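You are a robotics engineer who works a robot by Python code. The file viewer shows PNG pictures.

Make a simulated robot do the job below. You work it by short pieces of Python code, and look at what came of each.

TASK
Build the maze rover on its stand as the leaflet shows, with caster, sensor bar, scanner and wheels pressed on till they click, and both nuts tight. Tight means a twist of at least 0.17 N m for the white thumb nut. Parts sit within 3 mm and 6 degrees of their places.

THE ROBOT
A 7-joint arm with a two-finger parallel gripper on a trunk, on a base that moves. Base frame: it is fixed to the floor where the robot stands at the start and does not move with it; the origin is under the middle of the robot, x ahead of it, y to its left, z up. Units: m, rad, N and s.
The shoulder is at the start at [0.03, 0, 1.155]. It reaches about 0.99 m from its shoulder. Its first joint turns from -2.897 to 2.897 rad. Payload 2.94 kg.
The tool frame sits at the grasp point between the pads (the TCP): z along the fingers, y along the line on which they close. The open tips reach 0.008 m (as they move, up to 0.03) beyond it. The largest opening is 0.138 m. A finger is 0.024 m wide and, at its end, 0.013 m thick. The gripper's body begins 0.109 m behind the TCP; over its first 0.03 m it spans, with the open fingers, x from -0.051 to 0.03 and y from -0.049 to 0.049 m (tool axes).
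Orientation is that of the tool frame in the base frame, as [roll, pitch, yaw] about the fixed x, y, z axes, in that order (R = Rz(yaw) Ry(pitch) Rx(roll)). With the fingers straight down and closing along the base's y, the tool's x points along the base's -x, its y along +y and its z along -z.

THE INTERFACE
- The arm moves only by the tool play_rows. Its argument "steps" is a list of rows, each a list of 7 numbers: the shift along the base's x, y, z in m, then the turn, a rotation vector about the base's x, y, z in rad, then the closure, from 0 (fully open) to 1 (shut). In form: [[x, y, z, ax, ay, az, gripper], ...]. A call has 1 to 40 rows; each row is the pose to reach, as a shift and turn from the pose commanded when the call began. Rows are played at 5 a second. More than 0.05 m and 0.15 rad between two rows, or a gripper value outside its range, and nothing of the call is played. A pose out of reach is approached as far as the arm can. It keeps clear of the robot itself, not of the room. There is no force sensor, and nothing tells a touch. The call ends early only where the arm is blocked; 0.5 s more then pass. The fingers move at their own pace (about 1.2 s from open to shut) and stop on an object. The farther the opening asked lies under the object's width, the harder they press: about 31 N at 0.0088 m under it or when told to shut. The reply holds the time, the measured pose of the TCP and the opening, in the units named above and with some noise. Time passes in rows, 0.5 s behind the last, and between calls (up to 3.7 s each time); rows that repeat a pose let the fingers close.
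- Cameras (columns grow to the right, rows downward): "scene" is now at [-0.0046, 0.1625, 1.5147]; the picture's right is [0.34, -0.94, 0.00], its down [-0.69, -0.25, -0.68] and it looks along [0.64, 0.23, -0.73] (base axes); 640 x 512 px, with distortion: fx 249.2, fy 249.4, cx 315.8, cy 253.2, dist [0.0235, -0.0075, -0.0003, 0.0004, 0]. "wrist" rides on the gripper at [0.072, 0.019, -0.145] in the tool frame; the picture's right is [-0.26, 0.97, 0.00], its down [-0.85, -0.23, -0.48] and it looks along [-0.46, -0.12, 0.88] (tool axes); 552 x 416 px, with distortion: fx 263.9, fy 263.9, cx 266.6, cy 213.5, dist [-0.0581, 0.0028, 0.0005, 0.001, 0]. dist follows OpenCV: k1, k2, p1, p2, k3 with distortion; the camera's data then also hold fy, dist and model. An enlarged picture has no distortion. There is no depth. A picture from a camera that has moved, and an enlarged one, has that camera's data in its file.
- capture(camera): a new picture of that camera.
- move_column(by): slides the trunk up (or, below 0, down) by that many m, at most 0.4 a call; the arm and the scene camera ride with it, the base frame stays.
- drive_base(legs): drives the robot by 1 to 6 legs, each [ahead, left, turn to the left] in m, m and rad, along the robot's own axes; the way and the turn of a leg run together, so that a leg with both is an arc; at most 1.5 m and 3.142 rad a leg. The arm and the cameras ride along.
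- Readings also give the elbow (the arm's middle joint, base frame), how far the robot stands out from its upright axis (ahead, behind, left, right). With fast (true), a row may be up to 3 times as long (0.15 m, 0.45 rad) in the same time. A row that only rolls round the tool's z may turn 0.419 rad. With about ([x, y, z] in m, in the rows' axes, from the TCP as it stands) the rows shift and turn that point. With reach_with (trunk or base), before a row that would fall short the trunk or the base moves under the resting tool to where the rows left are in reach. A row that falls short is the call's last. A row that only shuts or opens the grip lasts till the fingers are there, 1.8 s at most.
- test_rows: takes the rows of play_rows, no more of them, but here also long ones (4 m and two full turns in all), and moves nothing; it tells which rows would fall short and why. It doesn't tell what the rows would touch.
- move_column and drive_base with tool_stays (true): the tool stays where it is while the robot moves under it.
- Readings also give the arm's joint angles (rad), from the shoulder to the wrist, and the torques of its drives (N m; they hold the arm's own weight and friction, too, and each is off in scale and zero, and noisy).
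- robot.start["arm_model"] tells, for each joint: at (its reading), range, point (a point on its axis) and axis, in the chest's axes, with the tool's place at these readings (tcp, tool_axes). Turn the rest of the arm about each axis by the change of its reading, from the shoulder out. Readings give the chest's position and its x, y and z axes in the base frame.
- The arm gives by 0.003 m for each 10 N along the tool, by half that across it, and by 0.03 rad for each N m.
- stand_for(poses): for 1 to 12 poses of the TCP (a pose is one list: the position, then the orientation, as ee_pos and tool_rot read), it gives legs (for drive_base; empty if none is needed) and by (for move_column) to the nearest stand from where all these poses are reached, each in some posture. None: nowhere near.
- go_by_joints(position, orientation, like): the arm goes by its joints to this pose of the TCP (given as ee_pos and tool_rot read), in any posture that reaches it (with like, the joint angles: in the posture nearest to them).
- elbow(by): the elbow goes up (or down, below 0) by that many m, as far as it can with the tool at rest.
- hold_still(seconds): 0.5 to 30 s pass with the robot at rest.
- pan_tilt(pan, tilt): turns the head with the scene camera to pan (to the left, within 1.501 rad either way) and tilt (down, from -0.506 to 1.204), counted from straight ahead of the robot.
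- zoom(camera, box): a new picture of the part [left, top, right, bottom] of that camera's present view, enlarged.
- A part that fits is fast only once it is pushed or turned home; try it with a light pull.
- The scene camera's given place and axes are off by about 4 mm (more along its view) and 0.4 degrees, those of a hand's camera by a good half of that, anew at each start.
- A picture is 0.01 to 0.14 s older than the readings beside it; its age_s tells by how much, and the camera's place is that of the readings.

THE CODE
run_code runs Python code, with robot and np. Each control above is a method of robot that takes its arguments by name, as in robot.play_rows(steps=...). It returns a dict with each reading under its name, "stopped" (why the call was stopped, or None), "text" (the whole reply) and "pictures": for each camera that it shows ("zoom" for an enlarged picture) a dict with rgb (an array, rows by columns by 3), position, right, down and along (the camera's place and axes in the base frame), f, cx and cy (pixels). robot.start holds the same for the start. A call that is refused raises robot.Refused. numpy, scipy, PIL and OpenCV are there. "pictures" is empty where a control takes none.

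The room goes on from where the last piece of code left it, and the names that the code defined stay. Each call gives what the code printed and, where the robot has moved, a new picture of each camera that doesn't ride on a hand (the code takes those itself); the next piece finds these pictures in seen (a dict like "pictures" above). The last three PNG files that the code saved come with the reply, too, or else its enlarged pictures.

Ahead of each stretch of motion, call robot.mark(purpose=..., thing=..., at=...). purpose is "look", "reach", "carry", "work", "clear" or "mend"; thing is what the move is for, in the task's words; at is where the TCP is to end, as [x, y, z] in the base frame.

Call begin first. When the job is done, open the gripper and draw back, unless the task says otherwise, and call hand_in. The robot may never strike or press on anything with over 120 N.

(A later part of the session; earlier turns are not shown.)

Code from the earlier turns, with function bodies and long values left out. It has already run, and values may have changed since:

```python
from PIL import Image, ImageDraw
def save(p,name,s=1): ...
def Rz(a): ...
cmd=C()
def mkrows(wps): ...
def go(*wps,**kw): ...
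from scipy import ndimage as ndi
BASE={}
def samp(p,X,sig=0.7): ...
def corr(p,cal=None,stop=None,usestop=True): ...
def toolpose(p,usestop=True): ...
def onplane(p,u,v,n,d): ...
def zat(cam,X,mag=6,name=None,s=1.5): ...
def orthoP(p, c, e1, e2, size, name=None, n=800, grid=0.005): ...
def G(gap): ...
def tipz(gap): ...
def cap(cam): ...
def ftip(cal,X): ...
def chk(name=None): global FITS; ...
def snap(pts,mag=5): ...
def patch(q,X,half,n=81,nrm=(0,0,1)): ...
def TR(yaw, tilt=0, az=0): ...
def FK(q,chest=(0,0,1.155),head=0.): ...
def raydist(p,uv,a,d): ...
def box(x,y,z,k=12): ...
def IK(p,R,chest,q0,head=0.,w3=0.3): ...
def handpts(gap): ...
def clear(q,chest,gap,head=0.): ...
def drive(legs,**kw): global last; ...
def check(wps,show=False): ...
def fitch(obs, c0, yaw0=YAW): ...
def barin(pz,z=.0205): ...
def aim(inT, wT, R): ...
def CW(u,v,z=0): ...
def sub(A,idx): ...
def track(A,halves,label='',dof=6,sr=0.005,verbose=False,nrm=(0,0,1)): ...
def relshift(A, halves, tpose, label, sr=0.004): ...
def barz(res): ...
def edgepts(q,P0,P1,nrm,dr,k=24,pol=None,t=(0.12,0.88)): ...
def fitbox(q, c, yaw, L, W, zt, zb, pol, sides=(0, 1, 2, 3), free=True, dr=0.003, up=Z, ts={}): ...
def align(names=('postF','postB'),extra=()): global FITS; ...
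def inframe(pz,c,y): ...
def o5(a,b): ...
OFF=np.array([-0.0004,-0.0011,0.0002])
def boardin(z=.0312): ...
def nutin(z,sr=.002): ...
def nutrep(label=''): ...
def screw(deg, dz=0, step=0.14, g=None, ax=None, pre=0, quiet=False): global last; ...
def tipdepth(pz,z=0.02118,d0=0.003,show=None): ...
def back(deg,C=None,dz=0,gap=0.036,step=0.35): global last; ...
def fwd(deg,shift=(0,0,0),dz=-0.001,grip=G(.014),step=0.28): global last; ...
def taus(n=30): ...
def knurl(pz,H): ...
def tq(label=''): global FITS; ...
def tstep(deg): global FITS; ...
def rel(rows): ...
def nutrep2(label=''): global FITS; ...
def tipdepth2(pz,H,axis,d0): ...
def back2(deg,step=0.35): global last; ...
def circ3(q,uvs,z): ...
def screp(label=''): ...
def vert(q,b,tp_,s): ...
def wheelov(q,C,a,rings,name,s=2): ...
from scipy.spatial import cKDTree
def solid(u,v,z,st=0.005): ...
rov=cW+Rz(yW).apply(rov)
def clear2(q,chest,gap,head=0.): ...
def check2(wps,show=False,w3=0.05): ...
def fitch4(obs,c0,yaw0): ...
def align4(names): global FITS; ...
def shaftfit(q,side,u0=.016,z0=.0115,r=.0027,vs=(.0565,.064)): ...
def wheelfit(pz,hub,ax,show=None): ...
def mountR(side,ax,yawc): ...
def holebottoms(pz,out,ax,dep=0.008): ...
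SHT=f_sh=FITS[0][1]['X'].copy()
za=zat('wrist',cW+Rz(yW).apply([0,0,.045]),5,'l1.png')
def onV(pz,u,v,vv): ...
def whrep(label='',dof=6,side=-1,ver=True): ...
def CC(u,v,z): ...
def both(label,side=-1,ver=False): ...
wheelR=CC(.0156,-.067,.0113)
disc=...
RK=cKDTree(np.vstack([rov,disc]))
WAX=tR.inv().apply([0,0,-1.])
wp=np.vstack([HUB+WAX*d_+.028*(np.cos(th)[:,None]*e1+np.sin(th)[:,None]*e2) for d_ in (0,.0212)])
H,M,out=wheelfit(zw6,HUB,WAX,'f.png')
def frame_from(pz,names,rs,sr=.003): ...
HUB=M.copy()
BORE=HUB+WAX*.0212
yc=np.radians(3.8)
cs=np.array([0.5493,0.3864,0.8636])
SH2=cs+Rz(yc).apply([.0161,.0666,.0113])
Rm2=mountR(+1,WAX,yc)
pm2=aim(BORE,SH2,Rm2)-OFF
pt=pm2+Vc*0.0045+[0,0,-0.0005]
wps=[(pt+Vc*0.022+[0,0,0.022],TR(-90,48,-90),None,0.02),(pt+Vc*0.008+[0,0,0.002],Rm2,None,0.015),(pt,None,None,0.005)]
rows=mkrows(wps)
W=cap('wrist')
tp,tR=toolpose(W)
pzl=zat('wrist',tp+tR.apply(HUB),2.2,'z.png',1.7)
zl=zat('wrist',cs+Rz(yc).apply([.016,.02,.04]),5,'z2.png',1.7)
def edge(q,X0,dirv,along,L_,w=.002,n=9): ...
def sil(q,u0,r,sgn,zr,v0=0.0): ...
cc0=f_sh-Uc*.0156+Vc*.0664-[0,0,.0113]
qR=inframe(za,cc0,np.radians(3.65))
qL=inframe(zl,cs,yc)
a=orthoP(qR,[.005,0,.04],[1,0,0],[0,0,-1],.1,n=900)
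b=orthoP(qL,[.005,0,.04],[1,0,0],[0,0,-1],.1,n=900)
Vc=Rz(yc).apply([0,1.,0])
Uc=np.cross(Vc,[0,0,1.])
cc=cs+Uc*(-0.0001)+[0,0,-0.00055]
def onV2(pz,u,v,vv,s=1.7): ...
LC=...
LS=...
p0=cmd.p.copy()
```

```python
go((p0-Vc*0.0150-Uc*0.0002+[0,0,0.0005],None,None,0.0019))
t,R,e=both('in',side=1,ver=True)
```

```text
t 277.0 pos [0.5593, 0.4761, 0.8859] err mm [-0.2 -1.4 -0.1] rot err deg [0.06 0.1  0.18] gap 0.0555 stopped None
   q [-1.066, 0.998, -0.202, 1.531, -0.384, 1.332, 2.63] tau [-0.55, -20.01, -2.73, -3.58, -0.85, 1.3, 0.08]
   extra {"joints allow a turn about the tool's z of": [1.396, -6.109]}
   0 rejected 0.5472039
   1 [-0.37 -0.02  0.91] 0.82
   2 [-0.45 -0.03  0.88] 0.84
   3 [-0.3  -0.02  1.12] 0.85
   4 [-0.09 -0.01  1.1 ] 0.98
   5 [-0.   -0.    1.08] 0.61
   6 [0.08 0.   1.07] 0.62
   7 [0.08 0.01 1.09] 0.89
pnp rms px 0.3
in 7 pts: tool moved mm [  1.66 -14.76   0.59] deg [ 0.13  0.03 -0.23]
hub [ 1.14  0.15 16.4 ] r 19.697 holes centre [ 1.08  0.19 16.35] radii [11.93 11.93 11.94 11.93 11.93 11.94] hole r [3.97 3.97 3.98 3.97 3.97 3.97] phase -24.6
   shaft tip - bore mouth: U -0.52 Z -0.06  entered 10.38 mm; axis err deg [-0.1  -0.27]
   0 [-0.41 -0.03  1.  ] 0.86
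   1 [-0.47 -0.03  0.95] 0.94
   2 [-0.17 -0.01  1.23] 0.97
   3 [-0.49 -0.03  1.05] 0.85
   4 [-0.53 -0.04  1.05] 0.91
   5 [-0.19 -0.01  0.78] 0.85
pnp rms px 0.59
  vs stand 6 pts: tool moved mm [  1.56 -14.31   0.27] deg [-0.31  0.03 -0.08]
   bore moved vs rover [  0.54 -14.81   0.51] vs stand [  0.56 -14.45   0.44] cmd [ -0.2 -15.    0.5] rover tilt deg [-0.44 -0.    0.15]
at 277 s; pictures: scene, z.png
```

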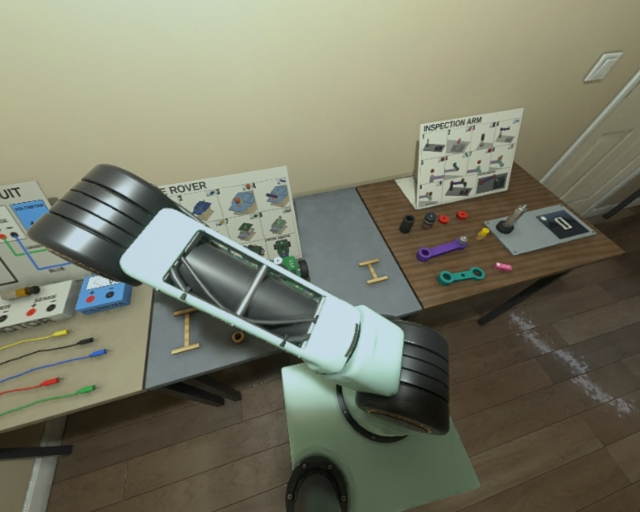

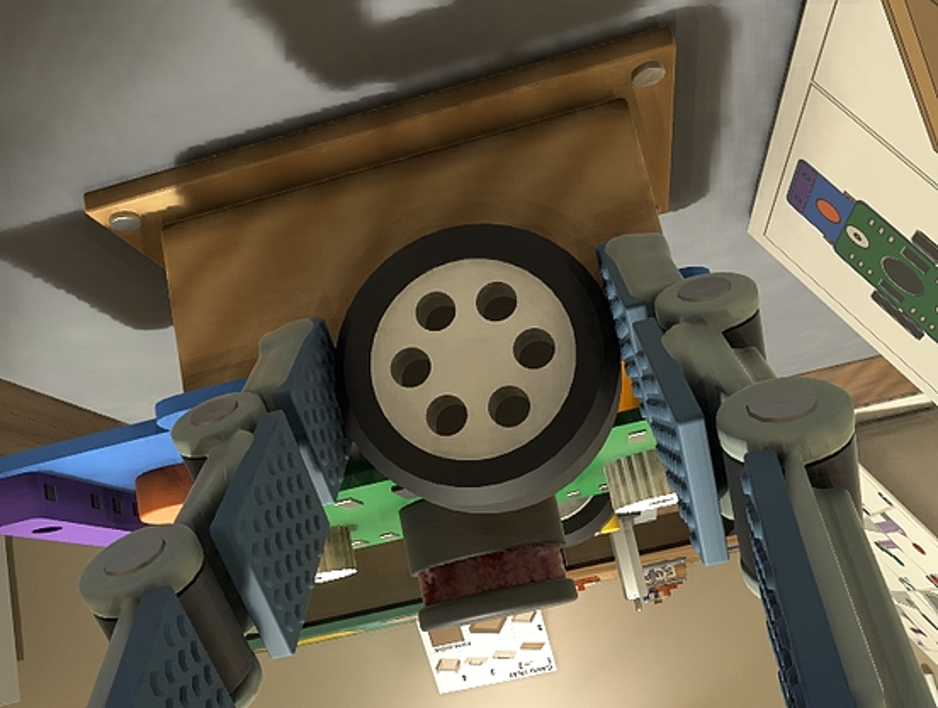

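```python
go((p0-Vc*0.0165-Uc*0.0002+[0,0,0.0004],None,None,0.0015),(p0-Vc*0.0198-Uc*0.0002+[0,0,-0.0008],None,None,0.001))
t,R,e=both('press',side=1,ver=True)
```

```text
t 278.3 pos [0.559, 0.4757, 0.8864] err mm [-0.8  3.   1.7] rot err deg [0.12 0.07 0.34] gap 0.0555 stopped None
   q [-1.068, 0.995, -0.204, 1.538, -0.386, 1.325, 2.63] tau [1.88, -17.74, -4.55, -1.48, -1.01, 1.8, 0.07]
   extra {"joints allow a turn about the tool's z of": [1.396, -6.109]}
   0 rejected 0.52435714
   1 [0.88 0.06 0.58] 0.81
   2 [-0.06 -0.    0.44] 0.81
   3 [0.46 0.03 0.48] 0.83
   4 [1.32 0.09 0.55] 0.98
   5 [2.52 0.17 1.06] 0.62
   6 rejected 0.58539176
   7 [2.29 0.15 1.03] 0.9
pnp rms px 0.33
press 6 pts: tool moved mm [  1.61 -14.93   0.8 ] deg [ 0.28 -0.   -0.28]
hub [ 1.15  0.14 16.41] r 19.701 holes centre [ 1.08  0.19 16.35] radii [11.93 11.93 11.93 11.93 11.93 11.94] hole r [3.97 3.97 3.98 3.97 3.98 3.97] phase -24.6
   shaft tip - bore mouth: U -0.44 Z -0.19  entered 10.52 mm; axis err deg [-0.15 -0.41]
   0 [0.95 0.06 1.17] 0.83
   1 [-0.07 -0.    1.06] 0.94
   2 [1.31 0.09 1.49] 0.94
   3 [-0.14 -0.01  1.17] 0.85
   4 [-0.07 -0.    1.1 ] 0.92
   5 [1.13 0.08 1.39] 0.87
pnp rms px 0.52
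  vs stand 6 pts: tool moved mm [  1.14 -15.58   0.69] deg [ 0.18 -0.04  0.11]
   bore moved vs rover [  0.46 -14.95   0.64] vs stand [  0.18 -15.59   0.59] cmd [ -0.2 -19.8  -0.8] rover tilt deg [-0.1  -0.04  0.39]
at 278 s; pictures: scene, z.png
```

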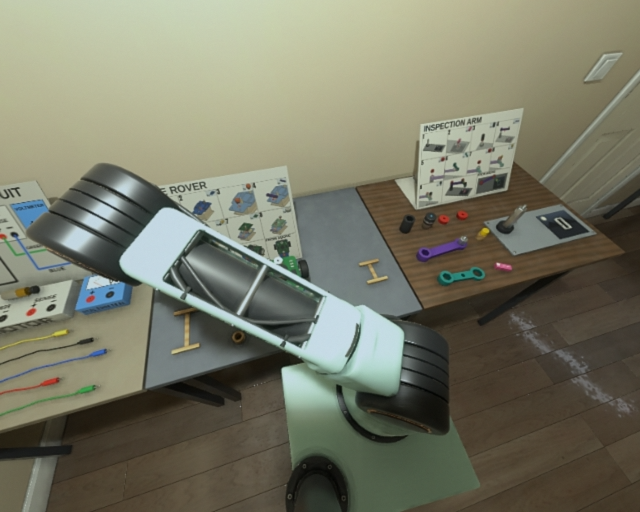

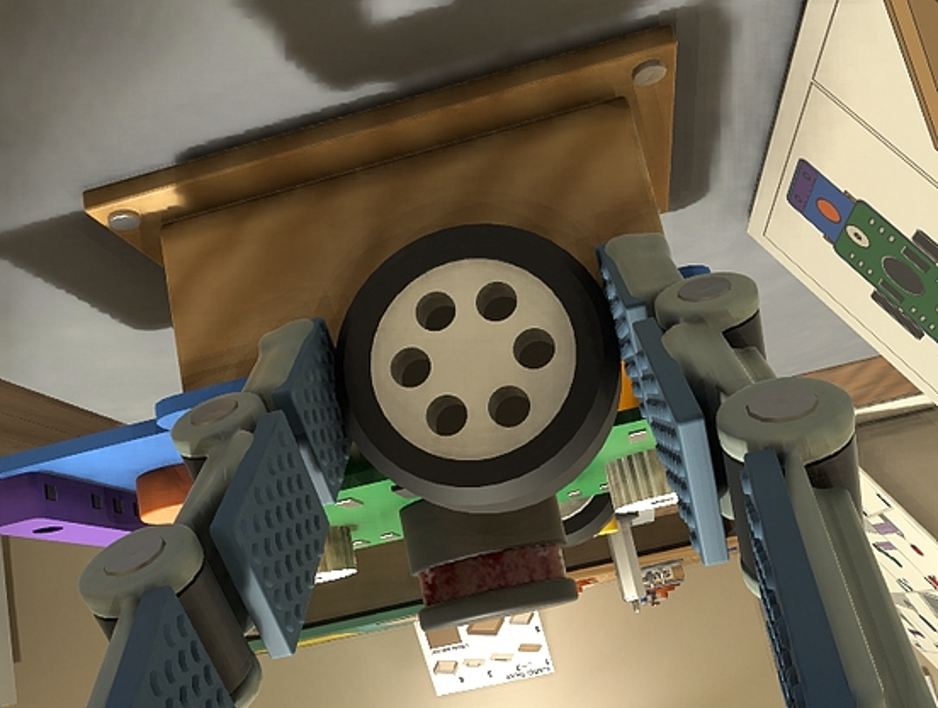

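```python
go((p0-Vc*0.0155-Uc*0.0002+[0,0,0.0004],None,None,0.0022),(p0-Vc*0.0124-Uc*0.0002+[0,0,0.0007],None,None,0.0016))
t,R,e=both('pull',side=1)
```

```text
t 279.9 pos [0.559, 0.4788, 0.8858] err mm [-0.3 -1.2 -0.4] rot err deg [0.   0.17 0.15] gap 0.0555 stopped None
   q [-1.07, 1.002, -0.202, 1.524, -0.382, 1.337, 2.63] tau [-0.78, -20.33, -2.32, -5.29, -0.55, 0.96, -0.05]
   extra {"joints allow a turn about the tool's z of": [1.396, -6.109]}
pnp rms px 0.33
pull 7 pts: tool moved mm [  1.5  -13.84   0.69] deg [ 0.08 -0.   -0.28]
hub [ 1.14  0.15 16.4 ] r 19.697 holes centre [ 1.08  0.19 16.35] radii [11.93 11.93 11.93 11.93 11.93 11.94] hole r [3.97 3.97 3.97 3.97 3.97 3.97] phase -24.6
   shaft tip - bore mouth: U -0.40 Z -0.19  entered 9.47 mm; axis err deg [-0.15 -0.21]
pnp rms px 0.78
  vs stand 6 pts: tool moved mm [  1.28 -13.21   0.26] deg [-0.31  0.07 -0.02]
   bore moved vs rover [  0.42 -13.89   0.64] vs stand [  0.37 -13.33   0.44] cmd [ -0.2 -12.4   0.7] rover tilt deg [-0.4   0.08  0.27]
at 280 s; pictures: scene, z.png
```

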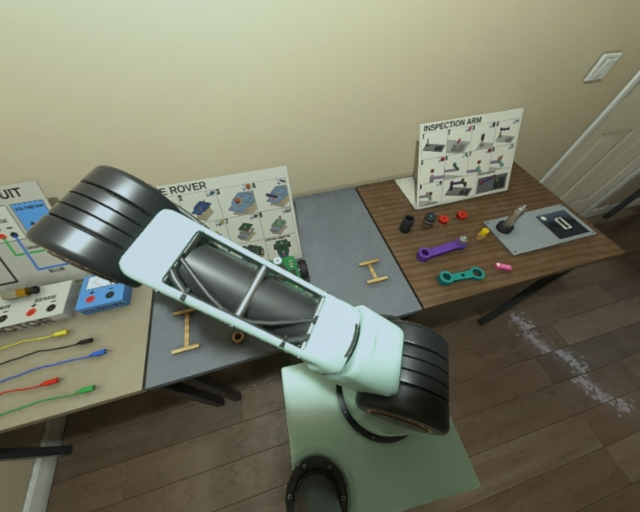

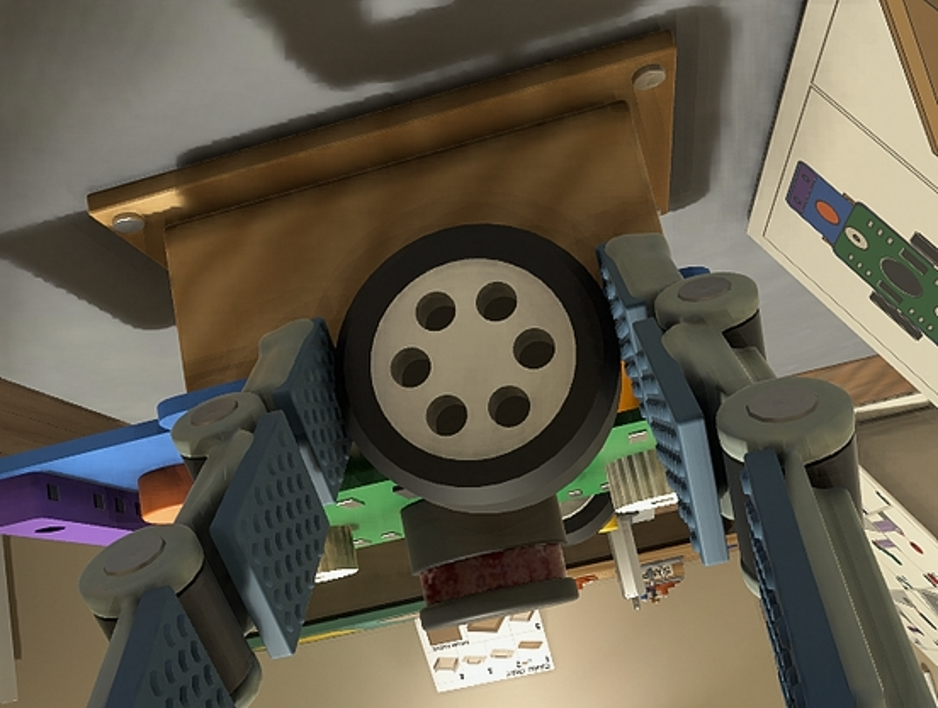

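```python
go((p0-Vc*0.0112-Uc*0.0002+[0,0,0.0009],None,None,0.0016))
t,R,e=both('pull',side=1)
```

```text
t 280.3 pos [0.5591, 0.4789, 0.8859] err mm [-0.1 -2.3 -0.5] rot err deg [0.   0.17 0.15] gap 0.0555 stopped None
   q [-1.07, 1.002, -0.202, 1.522, -0.382, 1.337, 2.628] tau [-1.66, -22.08, -2.11, -6.88, -0.69, 0.79, -0.02]
   extra {"joints allow a turn about the tool's z of": [1.396, -6.109]}
pnp rms px 0.32
pull 7 pts: tool moved mm [  1.55 -13.85   0.69] deg [ 0.05  0.01 -0.3 ]
hub [ 1.14  0.15 16.4 ] r 19.694 holes centre [ 1.08  0.19 16.35] radii [11.93 11.93 11.94 11.93 11.93 11.94] hole r [3.97 3.97 3.97 3.97 3.98 3.97] phase -24.6
   shaft tip - bore mouth: U -0.43 Z -0.21  entered 9.48 mm; axis err deg [-0.18 -0.18]
pnp rms px 0.92
  vs stand 6 pts: tool moved mm [  1.28 -12.99   0.28] deg [-0.4   0.07 -0.02]
   bore moved vs rover [  0.45 -13.91   0.66] vs stand [  0.38 -13.12   0.51] cmd [ -0.2 -11.2   0.9] rover tilt deg [-0.44  0.05  0.29]
at 280 s; pictures: scene, z.png
```

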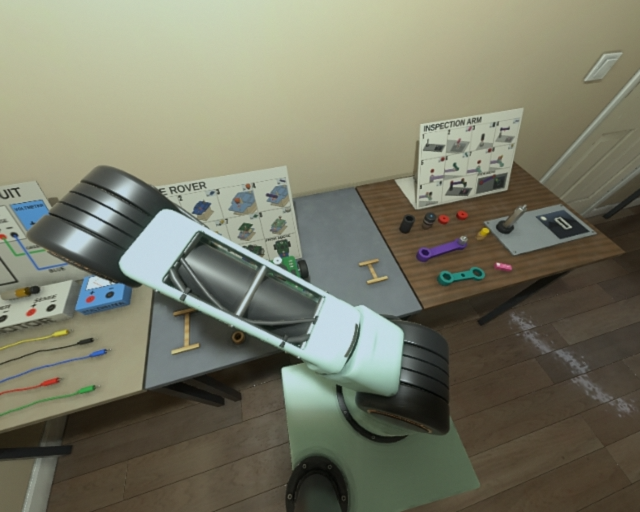

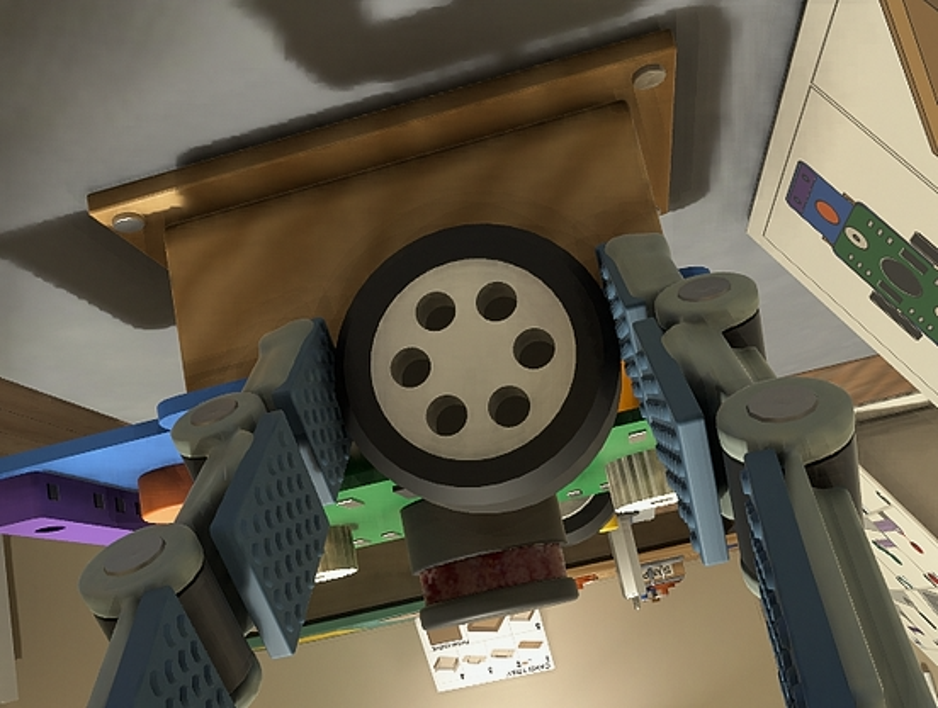

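```python
pn=p0-Vc*0.0143-Uc*0.0002+[0,0,0.0005]
pe=pn+Vc*0.05+[0,0,0.012]
robot.mark(purpose='clear',thing='second wheel',at=[float(v) for v in pe])
go((pn,None,None,0.0016),(None,None,G(.070)),(pn+Vc*0.02+[0,0,0.003],None,None,0.012),(pe,None,None,0.02))
W=cap('wrist'); save(W,'w.png',2)
zb1=zat('wrist',CC(-.095,.02,.0),6,'z.png',2); zb2=zat('wrist',CC(.016,.05,.02),3.2,'z2.png',2)
```

```text
t 282.3 pos [0.5558, 0.5282, 0.8984] err mm [-0.3  0.2  0.4] rot err deg [0.   0.17 0.15] gap 0.0694 stopped None
   q [-1.101, 1.054, -0.188, 1.351, -0.349, 1.468, 2.616] tau [0.15, -20.99, -2.34, -5.19, -0.72, 1.25, -0.03]
   extra {"joints allow a turn about the tool's z of": [1.222, -6.109]}
at 282 s; pictures: scene, w.png, z.png, z2.png
```

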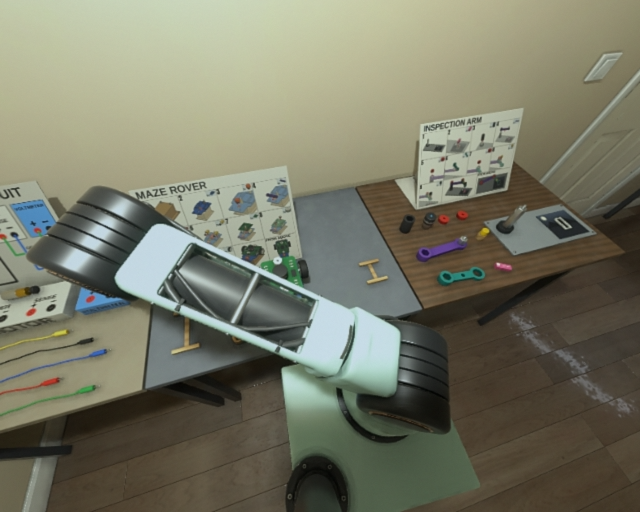

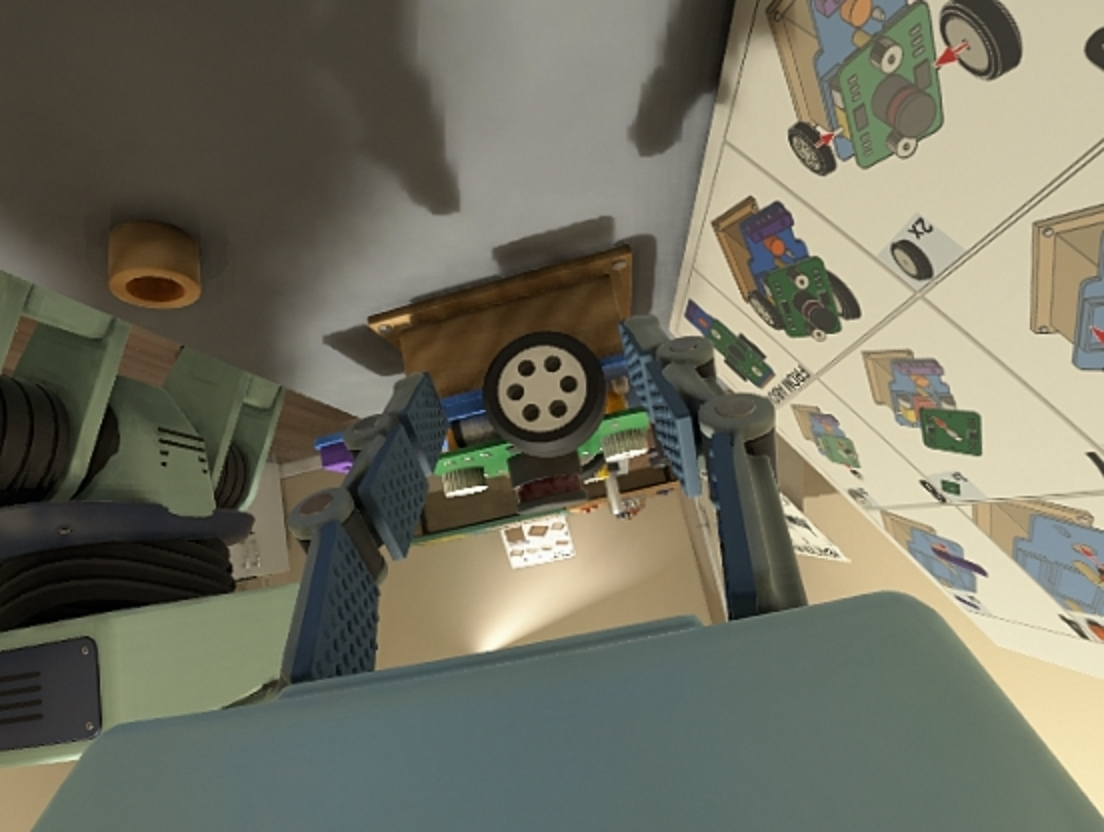

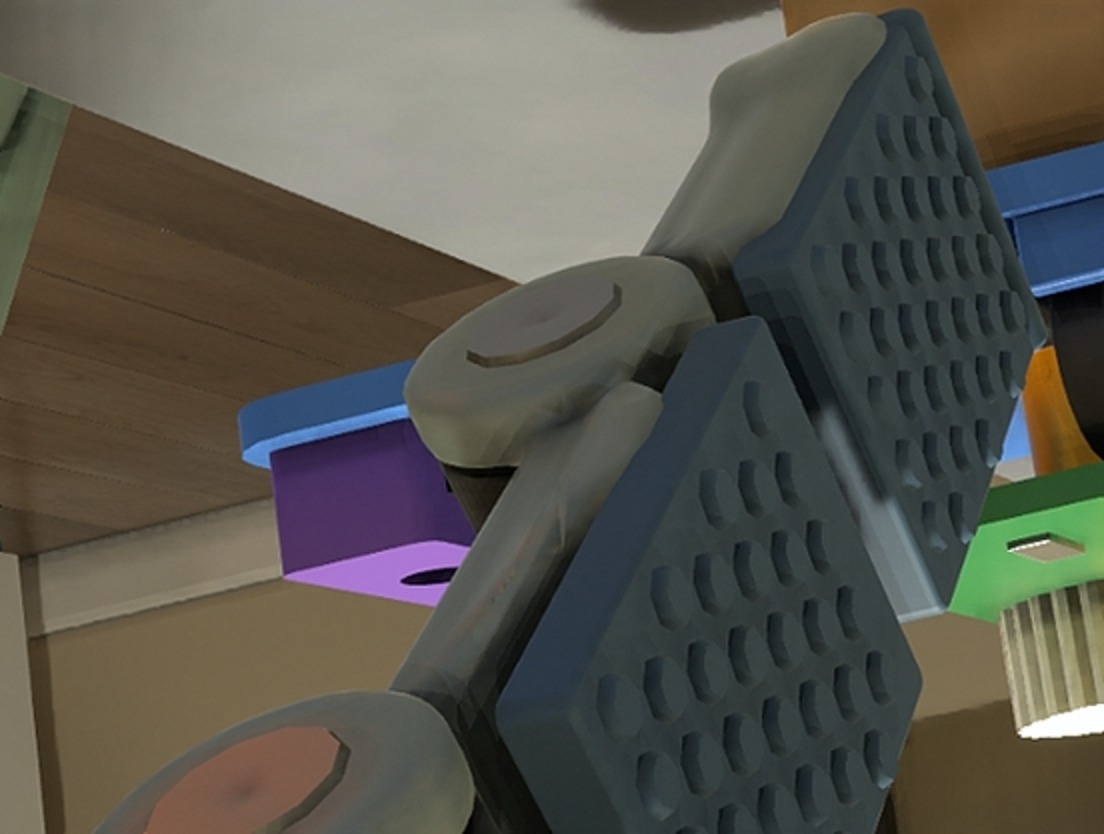

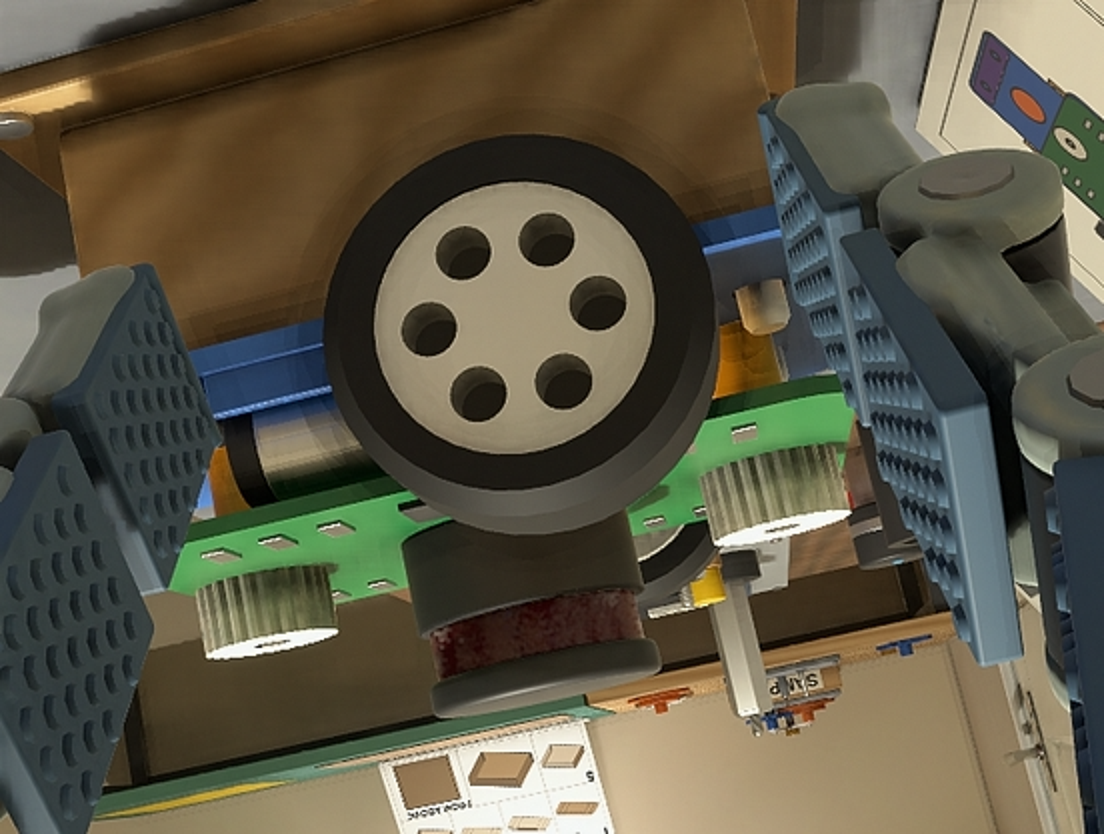

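```python
wheelL=CC(.0161,.067,.0113); discL=disc-wheelR+wheelL
RK=cKDTree(np.vstack([rov,disc,discL]))
BAR=cs+Rz(yc).apply([-.1092,0,.0045]); Rb=TR(0-0.4); pb=BAR+[0,0,tipz(.075)]-OFF; print(pb,tipz(.075),tipz(.09))
wps=[(np.array([0.535,0.525,0.945]),TR(-72,38,-90),None,0.03,.149),(np.array([0.485,0.46,0.965]),TR(-35,17,-90),G(.085),0.03,.149),(pb+[0.003,0.008,0.045],TR(-4,2,-90),G(.092),0.025,.149),(pb+[0,0,0.02],Rb,None,0.015)]
check2(wps+[(pb,None,None)],True); print(robot.test_rows(steps=rel(mkrows(wps+[(pb,None,None)])))['text'])
```

```text
[0.4407 0.3803 0.8954] 0.02751757571167468 0.02491661013113635
[0.549 0.527 0.914] [-0.98  0.95 -0.    1.45 -0.46  1.44  2.61] {'hand_leaf': 0.078, 'low': 0.882, 'hand_rov': 0.034, 'hand_oth': 0.085, 'arm_rov': 0.183, '-ik': -0.0}
[0.542 0.526 0.929] [-0.98  0.86  0.    1.53 -0.44  1.38  2.49] {'hand_leaf': 0.092, 'low': 0.894, 'hand_rov': 0.038, 'hand_oth': 0.096, 'arm_rov': 0.191, '-ik': -0.0}
[0.535 0.525 0.945] [-0.97  0.78  0.    1.6  -0.41  1.34  2.37] {'hand_leaf': 0.108, 'low': 0.907, 'hand_rov': 0.046, 'hand_oth': 0.109, 'arm_rov': 0.201, '-ik': -0.0}
[0.525 0.512 0.949] [-0.96  0.68  0.    1.73 -0.4   1.23  2.24] {'hand_leaf': 0.118, 'low': 0.909, 'hand_rov': 0.041, 'hand_oth': 0.114, 'arm_rov': 0.196, '-ik': -0.0}
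[0.515 0.499 0.953] [-0.95  0.59  0.    1.85 -0.39  1.12  2.11] {'hand_leaf': 0.129, 'low': 0.911, 'hand_rov': 0.039, 'hand_oth': 0.118, 'arm_rov': 0.194, '-ik': -0.0}
[0.505 0.486 0.957] [-0.92  0.51  0.    1.96 -0.36  1.03  1.95] {'hand_leaf': 0.141, 'low': 0.915, 'hand_rov': 0.039, 'hand_oth': 0.12, 'arm_rov': 0.194, '-ik': -0.0}
[0.495 0.473 0.961] [-0.89  0.43  0.    2.05 -0.33  0.95  1.78] {'hand_leaf': 0.154, 'low': 0.92, 'hand_rov': 0.041, 'hand_oth': 0.119, 'arm_rov': 0.195, '-ik': -0.0}
[0.485 0.46  0.965] [-0.84  0.35  0.    2.13 -0.27  0.89  1.58] {'hand_leaf': 0.169, 'low': 0.925, 'hand_rov': 0.047, 'hand_oth': 0.116, 'arm_rov': 0.191, '-ik': -0.0}
[0.477 0.446 0.96 ] [-0.82  0.3   0.    2.23 -0.26  0.79  1.45] {'hand_leaf': 0.178, 'low': 0.922, 'hand_rov': 0.044, 'hand_oth': 0.108, 'arm_rov': 0.182, '-ik': -0.0}
[0.468 0.431 0.955] [-0.78  0.25  0.    2.31 -0.24  0.71  1.29] {'hand_leaf': 0.188, 'low': 0.92, 'hand_rov': 0.036, 'hand_oth': 0.103, 'arm_rov': 0.175, '-ik': -0.0}
[0.46  0.417 0.95 ] [-0.73  0.21  0.    2.39 -0.21  0.63  1.11] {'hand_leaf': 0.199, 'low': 0.917, 'hand_rov': 0.031, 'hand_oth': 0.101, 'arm_rov': 0.169, '-ik': -0.0}
[0.452 0.403 0.945] [-0.67  0.17  0.    2.46 -0.15  0.56  0.9 ] {'hand_leaf': 0.211, 'low': 0.915, 'hand_rov': 0.031, 'hand_oth': 0.104, 'arm_rov': 0.165, '-ik': -0.0}
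[0.444 0.388 0.94 ] [-0.6   0.14  0.    2.52 -0.06  0.5   0.65] {'hand_leaf': 0.224, 'low': 0.914, 'hand_rov': 0.035, 'hand_oth': 0.109, 'arm_rov': 0.163, '-ik': -0.0}
[0.442 0.384 0.928] [-0.57  0.17 -0.    2.55 -0.04  0.43  0.57] {'hand_leaf': 0.221, 'low': 0.902, 'hand_rov': 0.026, 'hand_oth': 0.102, 'arm_rov': 0.153, '-ik': -0.0}
[0.441 0.38  0.915] [-0.72  0.21 -0.18  2.57  0.1   0.38  0.39] {'hand_leaf': 0.219, 'low': 0.891, 'hand_rov': 0.014, 'hand_oth': 0.096, 'arm_rov': 0.142, '-ik': -0.076}
[0.441 0.38  0.895] [-0.9   0.3  -0.37  2.57  0.35  0.32  0.15] {'hand_leaf': 0.21, 'low': 0.871, 'hand_rov': 0.002, 'hand_oth': 0.083, 'arm_rov': 0.124, '-ik': -0.154}
{'hand_leaf': 0.078, 'fore_leaf': 0.194, 'wrist_leaf': 0.156, 'wall': 0.343, 'low': 0.871, 'hand_rov': 0.002, 'hand_oth': 0.083, 'arm_rov': 0.124, 'arm_low': 0.988, '-ik': -0.154} q end [-0.9   0.3  -0.37  2.57  0.35  0.32  0.15]
would fall short: row 5 (row 5: joint 4 at its end (1 is at the shoulder); short by 0.02 m and 0.0 rad; the last pose is in reach with the trunk moved by -0.05 m; with reach_with the robot looks for a place from which the rows are in reach)
would fall short: row 16 (row 16: joint 4 at its end (1 is at the shoulder); short by 0.02 m and 0.0 rad; the last pose is in reach with the trunk moved by -0.05 m; with reach_with the robot looks for a place from which the rows are in reach)
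at 282 s; pictures: scene
```

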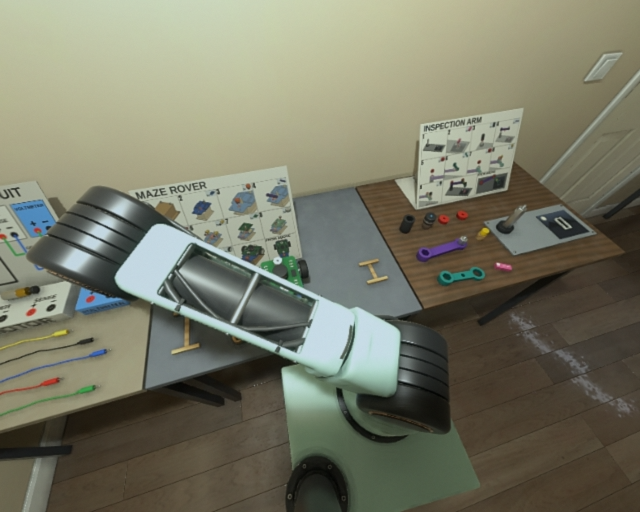

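```python
Rb=TR(-0.4,10,180); BAR=cs+Rz(yc).apply([-.1092,0,.0055]); pb=aim([0,0,tipz(.075)],BAR,Rb)-OFF; print(pb)
wps=[(np.array([0.535,0.525,0.945]),TR(-72,38,-92),None,0.03,.149),(np.array([0.487,0.46,0.965]),TR(-35,18,-112),G(.085),0.03,.149),(pb+[0.003,0.008,0.045],TR(-4,10,-170),G(.092),0.025,.149),(pb+[0,0,0.02],Rb,None,0.015)]
check2(wps+[(pb,None,None)],True); print(robot.test_rows(steps=rel(mkrows(wps+[(pb,None,None)])))['text'])
```

```text
[0.4455 0.3806 0.896 ]
[0.549 0.527 0.914] [-0.98  0.95 -0.    1.44 -0.46  1.45  2.6 ] {'hand_leaf': 0.078, 'low': 0.882, 'hand_rov': 0.034, 'hand_oth': 0.085, 'arm_rov': 0.183, '-ik': -0.0}
[0.542 0.526 0.929] [-0.97  0.87  0.    1.52 -0.43  1.39  2.48] {'hand_leaf': 0.092, 'low': 0.893, 'hand_rov': 0.038, 'hand_oth': 0.096, 'arm_rov': 0.191, '-ik': -0.0}
[0.535 0.525 0.945] [-0.96  0.79  0.    1.58 -0.39  1.35  2.35] {'hand_leaf': 0.108, 'low': 0.906, 'hand_rov': 0.046, 'hand_oth': 0.11, 'arm_rov': 0.2, '-ik': -0.0}
[0.527 0.514 0.948] [-0.95  0.71  0.    1.69 -0.37  1.26  2.23] {'hand_leaf': 0.115, 'low': 0.907, 'hand_rov': 0.042, 'hand_oth': 0.114, 'arm_rov': 0.196, '-ik': -0.0}
[0.519 0.503 0.952] [-0.93  0.64  0.    1.78 -0.35  1.18  2.1 ] {'hand_leaf': 0.124, 'low': 0.909, 'hand_rov': 0.038, 'hand_oth': 0.118, 'arm_rov': 0.193, '-ik': -0.0}
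[0.511 0.493 0.955] [-0.9   0.57  0.    1.86 -0.32  1.11  1.95] {'hand_leaf': 0.133, 'low': 0.911, 'hand_rov': 0.037, 'hand_oth': 0.119, 'arm_rov': 0.191, '-ik': -0.0}
[0.503 0.482 0.958] [-0.87  0.51  0.    1.94 -0.28  1.06  1.79] {'hand_leaf': 0.144, 'low': 0.914, 'hand_rov': 0.038, 'hand_oth': 0.119, 'arm_rov': 0.19, '-ik': -0.0}
[0.495 0.471 0.962] [-0.83  0.45  0.    2.   -0.23  1.01  1.62] {'hand_leaf': 0.156, 'low': 0.918, 'hand_rov': 0.04, 'hand_oth': 0.116, 'arm_rov': 0.191, '-ik': -0.0}
[0.487 0.46  0.965] [-0.79  0.4   0.    2.05 -0.17  0.97  1.44] {'hand_leaf': 0.168, 'low': 0.923, 'hand_rov': 0.045, 'hand_oth': 0.113, 'arm_rov': 0.187, '-ik': -0.0}
[0.479 0.446 0.96 ] [-0.75  0.36  0.    2.14 -0.14  0.89  1.28] {'hand_leaf': 0.177, 'low': 0.921, 'hand_rov': 0.042, 'hand_oth': 0.106, 'arm_rov': 0.177, '-ik': -0.0}
[0.472 0.431 0.955] [-0.7   0.31  0.    2.21 -0.1   0.82  1.1 ] {'hand_leaf': 0.188, 'low': 0.918, 'hand_rov': 0.035, 'hand_oth': 0.102, 'arm_rov': 0.168, '-ik': -0.0}
[0.464 0.417 0.951] [-0.65  0.28  0.    2.28 -0.05  0.76  0.9 ] {'hand_leaf': 0.199, 'low': 0.916, 'hand_rov': 0.03, 'hand_oth': 0.101, 'arm_rov': 0.16, '-ik': -0.0}
[0.456 0.403 0.946] [-0.58  0.25  0.    2.34  0.01  0.72  0.68] {'hand_leaf': 0.21, 'low': 0.914, 'hand_rov': 0.03, 'hand_oth': 0.105, 'arm_rov': 0.154, '-ik': -0.0}
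[0.449 0.389 0.941] [-0.52  0.24  0.    2.39  0.07  0.68  0.45] {'hand_leaf': 0.223, 'low': 0.912, 'hand_rov': 0.035, 'hand_oth': 0.109, 'arm_rov': 0.15, '-ik': -0.0}
[0.447 0.385 0.928] [-0.49  0.27  0.    2.41  0.1   0.63  0.38] {'hand_leaf': 0.22, 'low': 0.901, 'hand_rov': 0.025, 'hand_oth': 0.101, 'arm_rov': 0.139, '-ik': -0.0}
[0.446 0.381 0.916] [-0.47  0.3   0.    2.43  0.12  0.58  0.3 ] {'hand_leaf': 0.218, 'low': 0.89, 'hand_rov': 0.013, 'hand_oth': 0.095, 'arm_rov': 0.127, '-ik': -0.0}
[0.446 0.381 0.896] [-0.47  0.36 -0.    2.43  0.14  0.52  0.28] {'hand_leaf': 0.211, 'low': 0.87, 'hand_rov': 0.003, 'hand_oth': 0.083, 'arm_rov': 0.108, '-ik': -0.0}
{'hand_leaf': 0.078, 'fore_leaf': 0.193, 'wrist_leaf': 0.155, 'wall': 0.342, 'low': 0.87, 'hand_rov': 0.003, 'hand_oth': 0.083, 'arm_rov': 0.108, 'arm_low': 0.988, '-ik': -0.0} q end [-0.47  0.36 -0.    2.43  0.14  0.52  0.28]
every row is in reach
every row is in reach
at 282 s; pictures: scene
```

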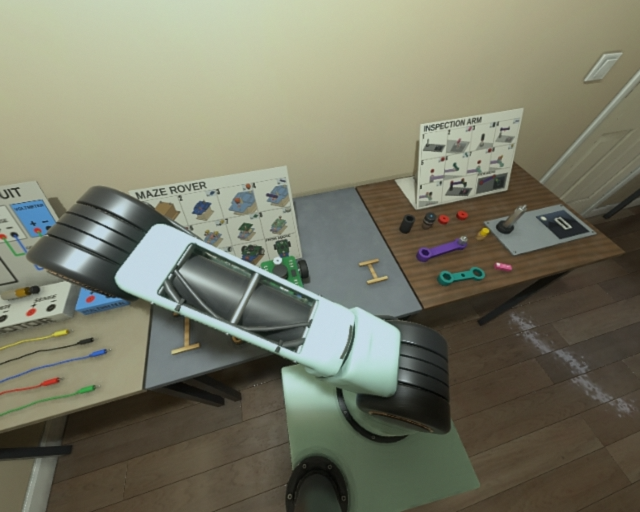

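```python
robot.mark(purpose='reach',thing='sensor bar',at=[float(v) for v in pb])
go(*wps)
cW,yW=cs+[0,0.0004,0],yc
W,c,y=align4(('barA','barB','n1')); save(W,'w.png',2); tp,tR=toolpose(W)
X=c+Rz(y).apply([-.1092,0,.0055]); print('bar grip point in tool',np.round(tR.inv().apply(X-tp)*1e3,2),'yaw err',np.degrees(y-np.arctan2(-tR.apply([0,1,0])[0],tR.apply([0,1,0])[1])))
zat('wrist',X,3,'z.png',1.7)
```

```text
t 286.0 pos [0.4467, 0.3793, 0.9166] err mm [ 1.2 -1.3  0.6] rot err deg [ 0.16 -0.02  0.22] gap 0.092 stopped None
   q [-0.237, 0.304, 0.246, 2.428, 0.0, 0.578, 0.41] tau [-1.09, -11.03, 0.29, -3.68, 0.07, 0.35, 0.03]
   extra {"joints allow a turn about the tool's z of": [3.665, -4.538]}
res [ 0.2 -0.3 -0.3  0.1  0.1  0.2 -0.1]
[0.5496 0.3868 0.8633] 4.16
bar grip point in tool [-3.13 -0.52 48.13] yaw err 0.2167171223716723
at 286 s; pictures: scene, w.png, z.png
```

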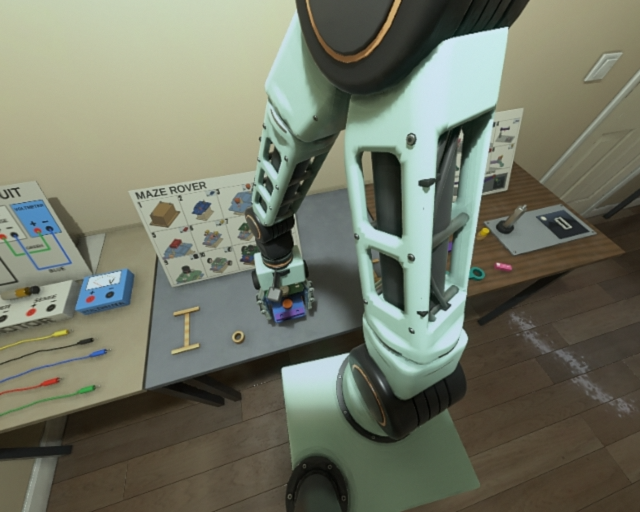

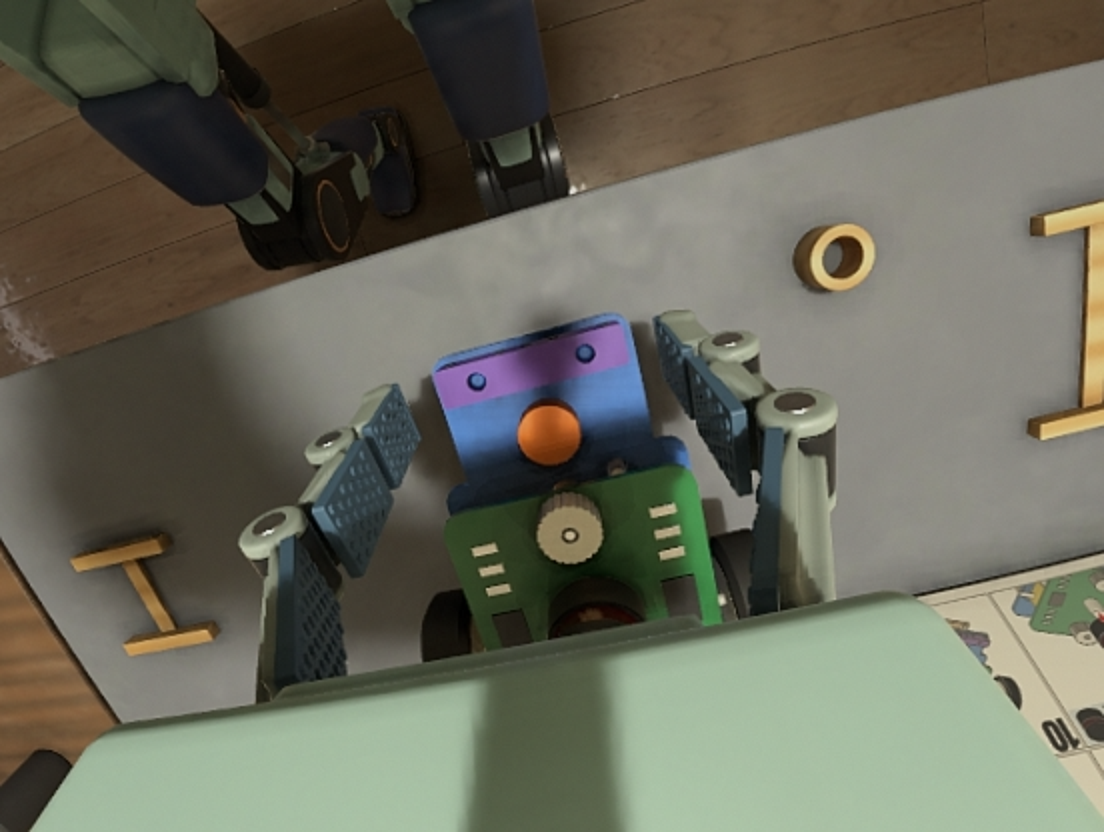

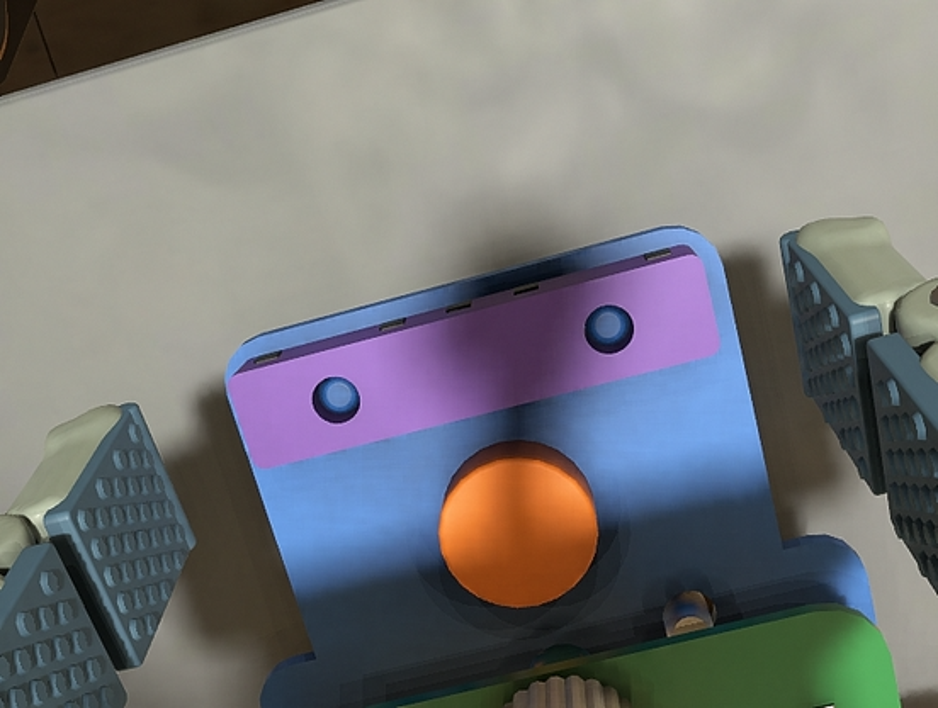

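```python
cW,yW=c,y
d=tR.apply(np.array([-3.1,-0.65,20.4])*1e-3); print(d)
go((cmd.p+d*[1,1,.7],None,G(.085),0.014),(cmd.p+d,None,None,0.006),(None,None,G(.064)),(None,None,None))
def CCW(u,v,z): return cW+Rz(yW).apply([u,v,z])
A=snap([CCW(-.08,0,.012),CCW(-.048,0,.0375),CCW(-.036,.038,.0265),CCW(-.036,-.038,.0265),CCW(-.054,.024,.003)]); HV=[.015,.007,.008,.008,.005]
AT=snap([np.array([0.427,0.528,0.82]),np.array([0.52,0.121,0.809]),np.array([0.59,0.126,0.809]),np.array([0.52,0.055,0.809])]); HT=[.018,.01,.01,.01]
tp0,tR0=toolpose(A[0]); zb0=zat('wrist',CCW(-.1,0,.006),3,'z0.png',1.5); p0=cmd.p.copy()
robot.mark(purpose='work',thing='sensor bar',at=[float(v) for v in p0+[0,0,0.0025]])
go((p0+[0,0,0.0025],None,None,0.0013))
t,R=track(A,HV,'vs rover',verbose=True); X=CCW(-.1092,0,.006); inT=tR0.inv().apply(X-tp0); print('bar vs plate mm',np.round((t+R.apply(inT)-X)*1e3,2))
t2,R2=track(AT,HT,'vs table',verbose=True,dof=3); print('bar vs table mm',np.round((t2+R2.apply(inT)-X)*1e3,2))
tp,tR=toolpose(BASE['wrist']); zb1=zat('wrist',tp+tR.apply(tR0.inv().apply(CCW(-.1,0,.006)-tp0)),3,'z.png',1.5)
```

```text
[-0.0005 -0.0006 -0.0206]
t 288.0 pos [0.4445, 0.3796, 0.8965] err mm [-0.5 -0.4  1.1] rot err deg [ 0.16 -0.02  0.22] gap 0.076 stopped None
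   q [-0.25, 0.367, 0.23, 2.433, -0.021, 0.511, 0.422] tau [-0.42, -10.82, 0.42, -3.69, 0.03, 0.23, -0.02]
   extra {"joints allow a turn about the tool's z of": [3.665, -4.538]}
t 288.7 pos [0.4455, 0.3786, 0.8969] err mm [ 0.5 -1.4 -1. ] rot err deg [0.31 0.28 0.08] gap 0.076 stopped None
   q [-0.248, 0.365, 0.232, 2.429, -0.017, 0.52, 0.419] tau [-0.53, -11.57, 0.9, -4.26, 0.15, 0.21, -0.02]
   extra {"joints allow a turn about the tool's z of": [3.665, -4.538]}
   0 [ 0.34 -0.63  0.  ] 0.97
   1 [ 0.72 -0.59  0.  ] 0.99
   2 [ 0.61 -0.41  0.  ] 0.99
   3 [ 0.6  -0.84  0.  ] 0.99
   4 [ 0.27 -0.51  0.  ] 0.89
pnp rms px 0.15
vs rover 5 pts: tool moved mm [-0.09  0.03  0.11] deg [-0.02 -0.14 -0.04]
bar vs plate mm [-0.02  0.02  0.1 ]
   0 [ 0.07 -0.44  0.  ] 0.99
   1 [-0.25 -1.37 -0.  ] 0.97
   2 [-0.1  -1.42 -0.  ] 0.95
   3 [-0.31 -1.69 -0.  ] 0.91
pnp rms px 1.13
vs table 4 pts: tool moved mm [0.32 0.38 0.97] deg [-0.11  0.24 -0.08]
bar vs table mm [0.2  0.34 0.99]
at 289 s; pictures: scene, z0.png, z.png
```

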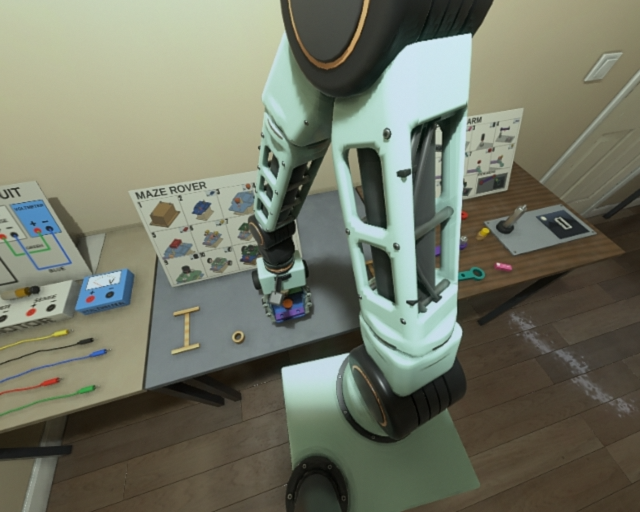

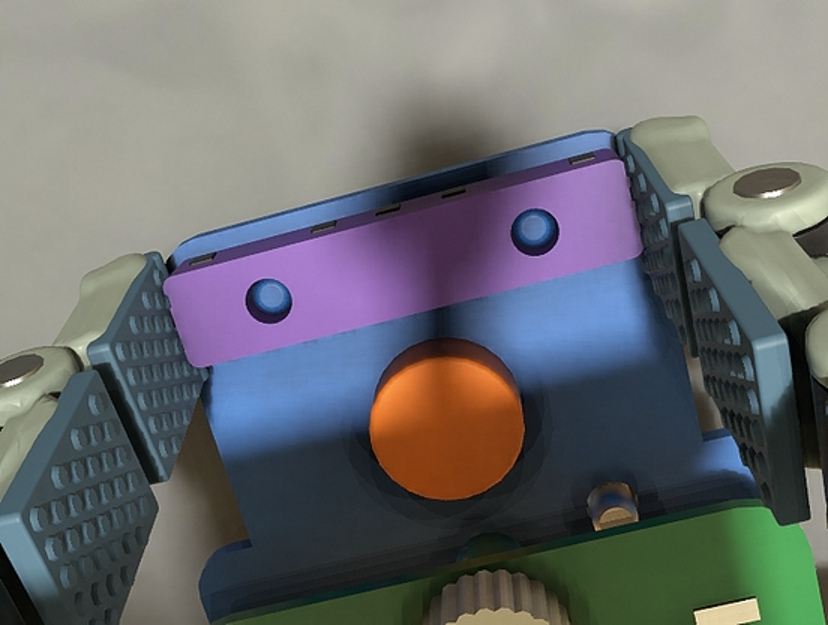

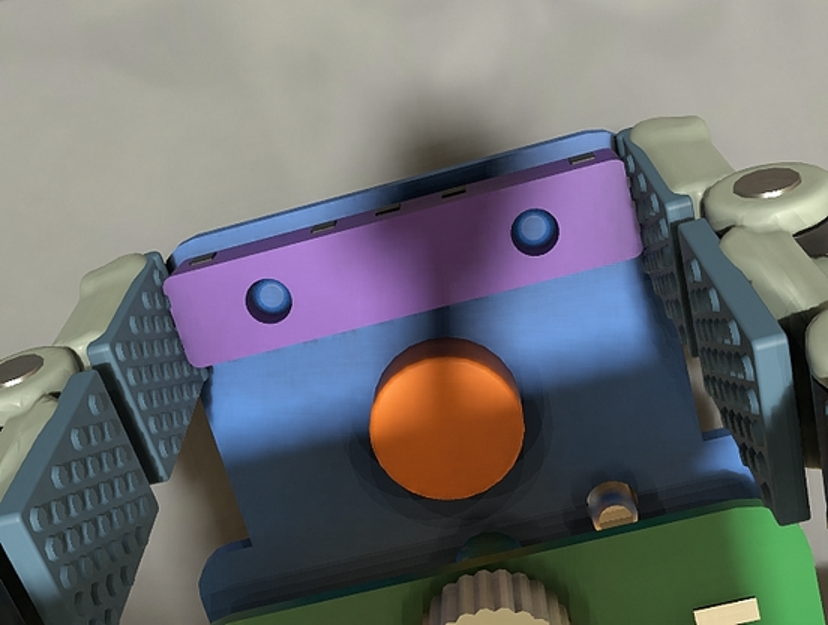

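```python
pe=np.array([0.50,0.25,1.03])
wps=[(p0+[0,0,0.0001],None,None,0.0013),(None,None,G(.094)),(p0+[0,0,0.04],None,None,0.014),(np.array([0.465,0.33,0.995]),TR(0,5,180),G(.11),0.03),(pe,TR(0),None,0.03)]
check2(wps)
robot.mark(purpose='clear',thing='sensor bar',at=[float(v) for v in pe])
go(*wps)
zat('scene',CCW(-.015,0,.0),5,'s.png',1.6)
W=cap('wrist'); save(W,'w.png',2)
zf=zat('wrist',CCW(-.015,0,.01),2.4,'z.png',2)
```

```text
{'hand_leaf': 0.21, 'fore_leaf': 0.282, 'wrist_leaf': 0.244, 'wall': 0.425, 'low': 0.865, 'hand_rov': 0.001, 'hand_oth': 0.083, 'arm_rov': 0.108, 'arm_low': 1.02, '-ik': -0.0} q end [-0.03 -0.08 -0.    2.4   0.    0.82 -0.05]
every row is in reach
t 293.3 pos [0.5007, 0.2476, 1.0293] err mm [ 0.7 -2.4 -0.7] rot err deg [0.09 0.06 0.02] gap 0.11 stopped None
   q [-0.675, -0.093, -0.632, 2.402, -0.07, 0.817, 0.021] tau [-1.09, -4.91, 0.45, -6.37, -0.07, -0.11, 0.02]
   extra {"joints allow a turn about the tool's z of": [1.396, -4.189]}
at 293 s; pictures: scene, s.png, w.png, z.png
```

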